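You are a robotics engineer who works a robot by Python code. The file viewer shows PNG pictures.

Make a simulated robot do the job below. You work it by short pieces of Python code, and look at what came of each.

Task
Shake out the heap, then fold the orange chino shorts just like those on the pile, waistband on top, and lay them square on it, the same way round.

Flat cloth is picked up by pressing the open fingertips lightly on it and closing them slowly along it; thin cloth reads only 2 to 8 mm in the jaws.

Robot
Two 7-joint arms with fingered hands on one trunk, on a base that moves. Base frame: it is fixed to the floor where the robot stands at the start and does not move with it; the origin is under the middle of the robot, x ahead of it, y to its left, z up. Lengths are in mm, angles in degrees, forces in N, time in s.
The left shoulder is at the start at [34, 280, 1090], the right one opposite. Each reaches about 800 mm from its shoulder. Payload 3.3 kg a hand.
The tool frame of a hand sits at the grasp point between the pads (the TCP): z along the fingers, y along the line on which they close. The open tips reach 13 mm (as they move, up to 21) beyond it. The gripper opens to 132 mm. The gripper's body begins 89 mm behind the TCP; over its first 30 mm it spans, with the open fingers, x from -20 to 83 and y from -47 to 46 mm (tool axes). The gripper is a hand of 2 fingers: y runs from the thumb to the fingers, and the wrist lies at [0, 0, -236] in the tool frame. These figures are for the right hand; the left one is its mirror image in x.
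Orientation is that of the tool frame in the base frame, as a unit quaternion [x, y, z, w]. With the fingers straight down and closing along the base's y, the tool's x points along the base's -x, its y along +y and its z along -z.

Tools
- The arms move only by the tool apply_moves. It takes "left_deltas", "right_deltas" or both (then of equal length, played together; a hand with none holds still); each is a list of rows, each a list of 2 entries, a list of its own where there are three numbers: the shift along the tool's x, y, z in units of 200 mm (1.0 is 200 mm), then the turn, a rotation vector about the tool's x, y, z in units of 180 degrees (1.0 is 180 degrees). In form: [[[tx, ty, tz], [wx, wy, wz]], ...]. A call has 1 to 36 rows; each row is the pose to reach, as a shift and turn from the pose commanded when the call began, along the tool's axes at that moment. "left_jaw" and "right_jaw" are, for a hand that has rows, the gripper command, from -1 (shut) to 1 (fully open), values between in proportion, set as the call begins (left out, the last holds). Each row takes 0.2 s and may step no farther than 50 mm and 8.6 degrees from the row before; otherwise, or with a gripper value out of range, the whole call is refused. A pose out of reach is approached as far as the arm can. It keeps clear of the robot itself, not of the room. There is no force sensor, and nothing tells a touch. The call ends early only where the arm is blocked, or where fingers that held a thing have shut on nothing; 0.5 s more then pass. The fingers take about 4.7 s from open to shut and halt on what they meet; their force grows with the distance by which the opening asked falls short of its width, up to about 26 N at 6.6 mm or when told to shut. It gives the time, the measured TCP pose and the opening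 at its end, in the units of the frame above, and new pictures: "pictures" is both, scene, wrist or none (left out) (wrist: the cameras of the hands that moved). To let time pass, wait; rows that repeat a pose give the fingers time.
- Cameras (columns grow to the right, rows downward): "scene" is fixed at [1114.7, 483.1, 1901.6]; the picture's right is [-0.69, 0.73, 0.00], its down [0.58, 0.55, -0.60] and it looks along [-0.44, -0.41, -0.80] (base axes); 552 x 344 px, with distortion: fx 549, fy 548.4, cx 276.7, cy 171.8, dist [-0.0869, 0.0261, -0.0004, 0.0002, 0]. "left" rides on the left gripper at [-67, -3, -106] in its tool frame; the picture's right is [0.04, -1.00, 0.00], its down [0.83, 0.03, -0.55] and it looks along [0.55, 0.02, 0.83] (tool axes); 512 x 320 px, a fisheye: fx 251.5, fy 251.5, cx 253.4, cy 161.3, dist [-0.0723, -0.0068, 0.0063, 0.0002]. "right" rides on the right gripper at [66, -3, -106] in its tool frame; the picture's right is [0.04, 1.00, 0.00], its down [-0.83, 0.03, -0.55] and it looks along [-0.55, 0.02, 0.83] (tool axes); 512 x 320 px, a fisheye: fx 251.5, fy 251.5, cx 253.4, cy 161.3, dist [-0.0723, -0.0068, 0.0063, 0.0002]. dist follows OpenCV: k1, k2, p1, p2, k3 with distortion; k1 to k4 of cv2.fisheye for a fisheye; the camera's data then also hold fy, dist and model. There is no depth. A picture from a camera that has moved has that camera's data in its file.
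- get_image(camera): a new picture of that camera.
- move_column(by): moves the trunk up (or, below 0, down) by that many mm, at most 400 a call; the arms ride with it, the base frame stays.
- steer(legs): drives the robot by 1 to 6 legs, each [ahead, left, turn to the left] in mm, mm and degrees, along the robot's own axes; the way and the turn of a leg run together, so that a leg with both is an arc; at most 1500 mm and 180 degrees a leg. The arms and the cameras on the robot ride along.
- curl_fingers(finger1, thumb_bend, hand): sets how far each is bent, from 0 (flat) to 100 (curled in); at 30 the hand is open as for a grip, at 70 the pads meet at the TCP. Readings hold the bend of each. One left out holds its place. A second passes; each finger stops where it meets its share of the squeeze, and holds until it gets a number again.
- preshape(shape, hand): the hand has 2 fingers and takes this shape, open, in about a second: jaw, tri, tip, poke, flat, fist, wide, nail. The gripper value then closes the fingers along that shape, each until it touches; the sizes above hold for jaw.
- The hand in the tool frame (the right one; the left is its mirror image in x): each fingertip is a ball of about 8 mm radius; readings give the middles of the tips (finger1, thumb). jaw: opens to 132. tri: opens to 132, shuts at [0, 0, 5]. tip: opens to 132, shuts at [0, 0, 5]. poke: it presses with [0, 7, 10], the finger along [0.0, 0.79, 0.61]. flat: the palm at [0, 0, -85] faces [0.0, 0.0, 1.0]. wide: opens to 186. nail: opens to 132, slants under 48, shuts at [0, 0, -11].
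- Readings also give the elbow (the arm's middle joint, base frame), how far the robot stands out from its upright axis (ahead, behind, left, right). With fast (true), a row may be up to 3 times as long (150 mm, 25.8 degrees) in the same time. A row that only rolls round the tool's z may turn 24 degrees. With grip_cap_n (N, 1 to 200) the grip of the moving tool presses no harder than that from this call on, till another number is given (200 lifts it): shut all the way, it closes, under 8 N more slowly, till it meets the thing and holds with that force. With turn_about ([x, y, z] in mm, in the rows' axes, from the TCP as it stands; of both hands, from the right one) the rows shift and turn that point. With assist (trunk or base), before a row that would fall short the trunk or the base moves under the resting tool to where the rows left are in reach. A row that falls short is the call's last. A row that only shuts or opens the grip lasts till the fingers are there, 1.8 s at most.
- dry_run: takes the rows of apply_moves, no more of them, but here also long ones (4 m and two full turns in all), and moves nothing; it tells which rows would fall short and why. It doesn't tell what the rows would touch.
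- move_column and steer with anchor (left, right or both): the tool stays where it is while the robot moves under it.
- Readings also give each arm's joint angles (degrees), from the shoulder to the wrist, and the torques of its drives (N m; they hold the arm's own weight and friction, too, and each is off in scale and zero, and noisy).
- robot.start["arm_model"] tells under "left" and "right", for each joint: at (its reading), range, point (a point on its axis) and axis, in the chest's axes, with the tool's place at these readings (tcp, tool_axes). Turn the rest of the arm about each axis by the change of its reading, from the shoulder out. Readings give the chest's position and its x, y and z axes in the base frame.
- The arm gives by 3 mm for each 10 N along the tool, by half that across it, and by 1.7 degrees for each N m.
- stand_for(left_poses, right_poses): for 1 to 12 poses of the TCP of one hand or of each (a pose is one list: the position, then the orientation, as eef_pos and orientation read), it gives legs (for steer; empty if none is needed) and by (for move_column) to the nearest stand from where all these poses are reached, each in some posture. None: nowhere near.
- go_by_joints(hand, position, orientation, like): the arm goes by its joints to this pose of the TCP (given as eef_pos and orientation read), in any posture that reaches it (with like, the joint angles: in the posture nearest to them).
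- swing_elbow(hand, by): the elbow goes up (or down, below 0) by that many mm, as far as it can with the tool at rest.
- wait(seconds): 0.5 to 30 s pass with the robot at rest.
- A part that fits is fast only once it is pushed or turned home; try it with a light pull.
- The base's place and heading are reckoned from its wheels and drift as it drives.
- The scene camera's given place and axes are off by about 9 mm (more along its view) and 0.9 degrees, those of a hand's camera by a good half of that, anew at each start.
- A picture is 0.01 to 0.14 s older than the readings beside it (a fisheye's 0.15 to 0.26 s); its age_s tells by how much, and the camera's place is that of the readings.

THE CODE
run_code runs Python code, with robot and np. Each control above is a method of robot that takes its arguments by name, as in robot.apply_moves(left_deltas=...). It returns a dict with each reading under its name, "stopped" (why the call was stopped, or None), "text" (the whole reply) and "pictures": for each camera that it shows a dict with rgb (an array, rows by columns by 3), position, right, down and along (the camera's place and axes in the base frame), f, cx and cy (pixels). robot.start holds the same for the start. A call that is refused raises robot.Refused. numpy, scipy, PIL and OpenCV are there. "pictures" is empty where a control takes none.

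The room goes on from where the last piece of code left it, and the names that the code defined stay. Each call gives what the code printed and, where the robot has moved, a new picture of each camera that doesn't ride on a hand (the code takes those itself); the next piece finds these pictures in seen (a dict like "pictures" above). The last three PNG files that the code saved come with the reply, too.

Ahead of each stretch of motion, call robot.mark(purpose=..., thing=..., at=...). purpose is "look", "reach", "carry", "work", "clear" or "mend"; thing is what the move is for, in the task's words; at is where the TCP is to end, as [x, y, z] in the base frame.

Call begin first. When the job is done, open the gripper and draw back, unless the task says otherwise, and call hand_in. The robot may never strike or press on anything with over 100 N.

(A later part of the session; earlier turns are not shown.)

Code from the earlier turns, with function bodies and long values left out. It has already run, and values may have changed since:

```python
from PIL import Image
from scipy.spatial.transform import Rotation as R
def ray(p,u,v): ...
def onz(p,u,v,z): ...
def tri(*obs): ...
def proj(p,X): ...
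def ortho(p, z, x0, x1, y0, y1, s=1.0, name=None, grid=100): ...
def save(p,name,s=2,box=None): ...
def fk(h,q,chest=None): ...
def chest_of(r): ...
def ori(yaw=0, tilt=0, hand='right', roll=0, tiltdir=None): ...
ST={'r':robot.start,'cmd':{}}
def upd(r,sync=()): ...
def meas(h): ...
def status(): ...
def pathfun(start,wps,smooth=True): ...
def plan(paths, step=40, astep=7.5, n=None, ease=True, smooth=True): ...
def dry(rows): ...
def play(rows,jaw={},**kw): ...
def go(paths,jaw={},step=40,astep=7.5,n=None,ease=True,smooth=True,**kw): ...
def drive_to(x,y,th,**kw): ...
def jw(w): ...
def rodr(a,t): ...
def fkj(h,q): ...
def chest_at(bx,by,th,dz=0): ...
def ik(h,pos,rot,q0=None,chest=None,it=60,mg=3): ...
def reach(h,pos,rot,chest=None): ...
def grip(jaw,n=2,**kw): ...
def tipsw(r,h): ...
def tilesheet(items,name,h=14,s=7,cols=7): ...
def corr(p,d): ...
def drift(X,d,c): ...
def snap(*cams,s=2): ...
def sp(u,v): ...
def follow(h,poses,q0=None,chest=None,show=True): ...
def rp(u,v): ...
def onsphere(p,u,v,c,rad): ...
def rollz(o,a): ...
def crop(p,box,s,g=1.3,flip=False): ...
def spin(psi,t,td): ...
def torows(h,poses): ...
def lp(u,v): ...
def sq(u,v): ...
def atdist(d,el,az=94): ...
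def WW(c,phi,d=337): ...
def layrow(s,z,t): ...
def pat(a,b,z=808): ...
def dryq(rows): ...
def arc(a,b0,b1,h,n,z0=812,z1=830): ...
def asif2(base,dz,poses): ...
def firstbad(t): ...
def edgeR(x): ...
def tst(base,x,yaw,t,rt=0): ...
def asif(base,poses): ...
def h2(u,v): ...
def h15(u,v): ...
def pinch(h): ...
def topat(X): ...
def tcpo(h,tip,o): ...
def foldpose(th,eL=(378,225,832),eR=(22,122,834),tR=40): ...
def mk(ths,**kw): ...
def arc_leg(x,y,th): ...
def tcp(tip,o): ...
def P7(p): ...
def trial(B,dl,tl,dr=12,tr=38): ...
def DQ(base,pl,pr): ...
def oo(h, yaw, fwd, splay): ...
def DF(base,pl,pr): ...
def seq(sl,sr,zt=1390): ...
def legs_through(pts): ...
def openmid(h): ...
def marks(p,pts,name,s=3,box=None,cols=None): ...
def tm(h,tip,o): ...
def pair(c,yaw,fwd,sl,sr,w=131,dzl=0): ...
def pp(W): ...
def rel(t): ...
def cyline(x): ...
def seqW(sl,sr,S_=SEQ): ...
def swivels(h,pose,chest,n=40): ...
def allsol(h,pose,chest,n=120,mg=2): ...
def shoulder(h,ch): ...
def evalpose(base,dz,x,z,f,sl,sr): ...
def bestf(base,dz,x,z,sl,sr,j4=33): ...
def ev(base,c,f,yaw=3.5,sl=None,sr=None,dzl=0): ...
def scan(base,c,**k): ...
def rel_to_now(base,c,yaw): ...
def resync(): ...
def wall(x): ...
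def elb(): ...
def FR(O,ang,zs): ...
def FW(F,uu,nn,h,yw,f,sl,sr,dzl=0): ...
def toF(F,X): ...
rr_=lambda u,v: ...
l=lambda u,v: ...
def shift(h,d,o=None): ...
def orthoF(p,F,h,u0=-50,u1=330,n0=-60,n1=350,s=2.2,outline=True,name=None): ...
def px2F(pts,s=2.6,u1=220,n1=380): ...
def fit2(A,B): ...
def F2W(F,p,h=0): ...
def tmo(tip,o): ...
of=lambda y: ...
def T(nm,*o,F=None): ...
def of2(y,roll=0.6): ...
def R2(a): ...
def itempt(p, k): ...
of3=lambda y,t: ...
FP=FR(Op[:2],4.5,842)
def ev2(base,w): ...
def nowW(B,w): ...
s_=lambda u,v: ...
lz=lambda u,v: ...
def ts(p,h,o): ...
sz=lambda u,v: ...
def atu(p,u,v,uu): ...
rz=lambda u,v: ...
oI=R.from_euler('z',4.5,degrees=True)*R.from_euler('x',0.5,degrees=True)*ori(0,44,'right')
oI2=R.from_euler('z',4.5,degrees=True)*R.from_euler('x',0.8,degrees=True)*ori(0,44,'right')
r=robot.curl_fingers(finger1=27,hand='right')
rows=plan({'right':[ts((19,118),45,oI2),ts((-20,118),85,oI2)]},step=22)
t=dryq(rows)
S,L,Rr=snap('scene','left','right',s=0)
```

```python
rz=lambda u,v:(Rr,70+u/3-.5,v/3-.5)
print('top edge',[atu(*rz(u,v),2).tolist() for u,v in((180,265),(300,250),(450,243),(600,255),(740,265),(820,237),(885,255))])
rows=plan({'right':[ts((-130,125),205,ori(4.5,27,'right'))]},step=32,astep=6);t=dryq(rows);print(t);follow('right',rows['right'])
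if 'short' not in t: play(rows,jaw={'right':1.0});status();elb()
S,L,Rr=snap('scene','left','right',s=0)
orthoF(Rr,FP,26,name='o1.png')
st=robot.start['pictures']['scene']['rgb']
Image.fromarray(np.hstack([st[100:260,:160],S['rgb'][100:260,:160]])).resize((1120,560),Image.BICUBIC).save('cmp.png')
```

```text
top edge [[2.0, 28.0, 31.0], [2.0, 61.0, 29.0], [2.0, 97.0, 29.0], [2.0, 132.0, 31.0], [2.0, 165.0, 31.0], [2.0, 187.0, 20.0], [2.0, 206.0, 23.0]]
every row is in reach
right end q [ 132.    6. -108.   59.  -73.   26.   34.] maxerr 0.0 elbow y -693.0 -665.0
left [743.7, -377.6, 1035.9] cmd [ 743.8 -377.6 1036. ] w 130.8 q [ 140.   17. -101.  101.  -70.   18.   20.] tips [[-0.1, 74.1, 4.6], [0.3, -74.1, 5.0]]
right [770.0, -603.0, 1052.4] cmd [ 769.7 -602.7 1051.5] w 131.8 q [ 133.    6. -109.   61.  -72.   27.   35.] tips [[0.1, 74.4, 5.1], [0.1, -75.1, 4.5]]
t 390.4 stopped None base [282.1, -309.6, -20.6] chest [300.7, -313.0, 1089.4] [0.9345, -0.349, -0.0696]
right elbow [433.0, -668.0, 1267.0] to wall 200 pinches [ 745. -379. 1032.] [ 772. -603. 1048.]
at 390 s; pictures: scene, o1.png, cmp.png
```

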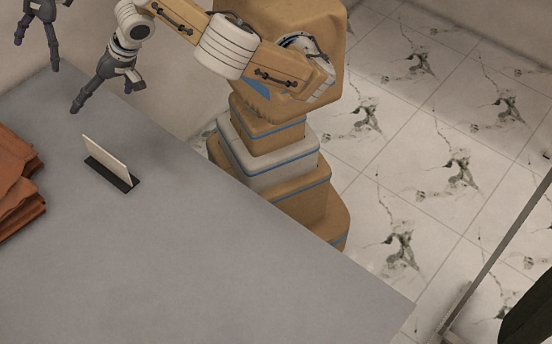

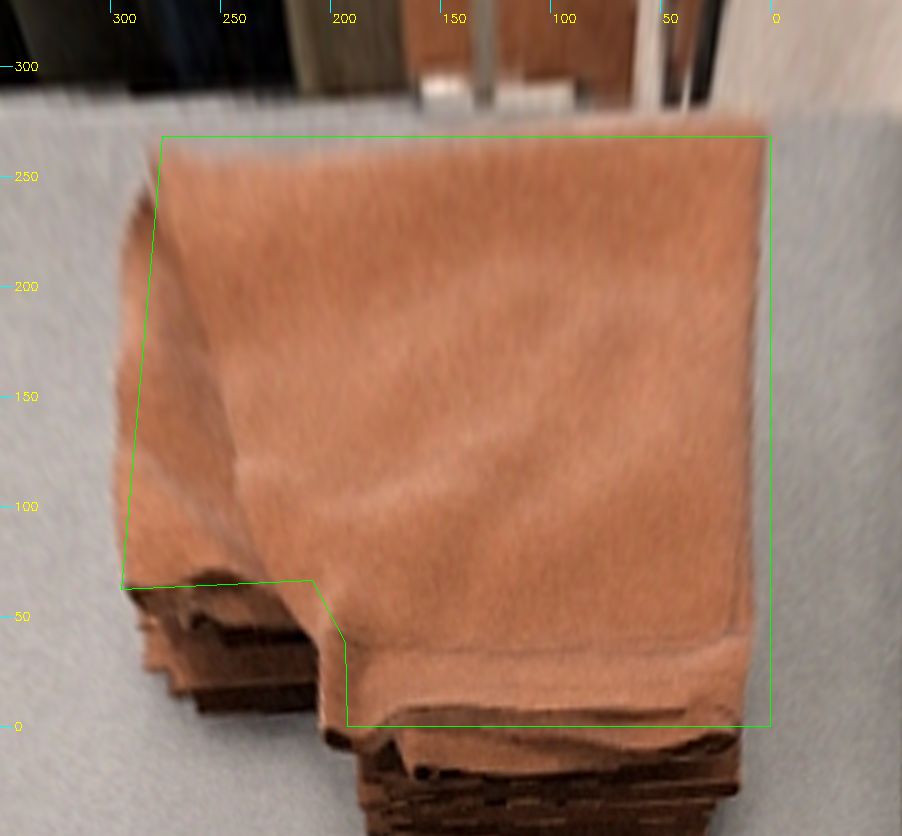

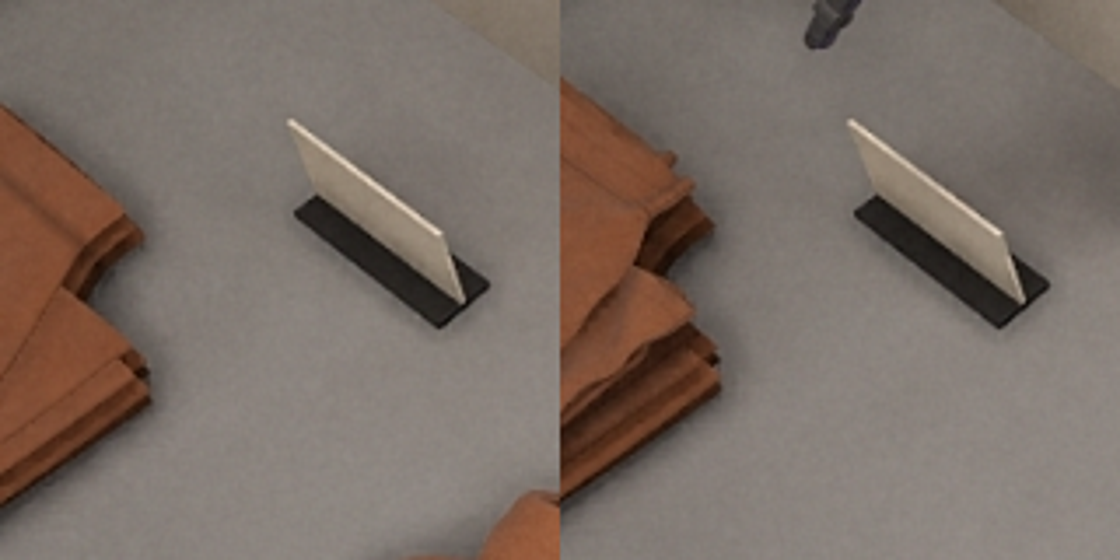

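Request:
hand_in()

```text
Handed in.
```

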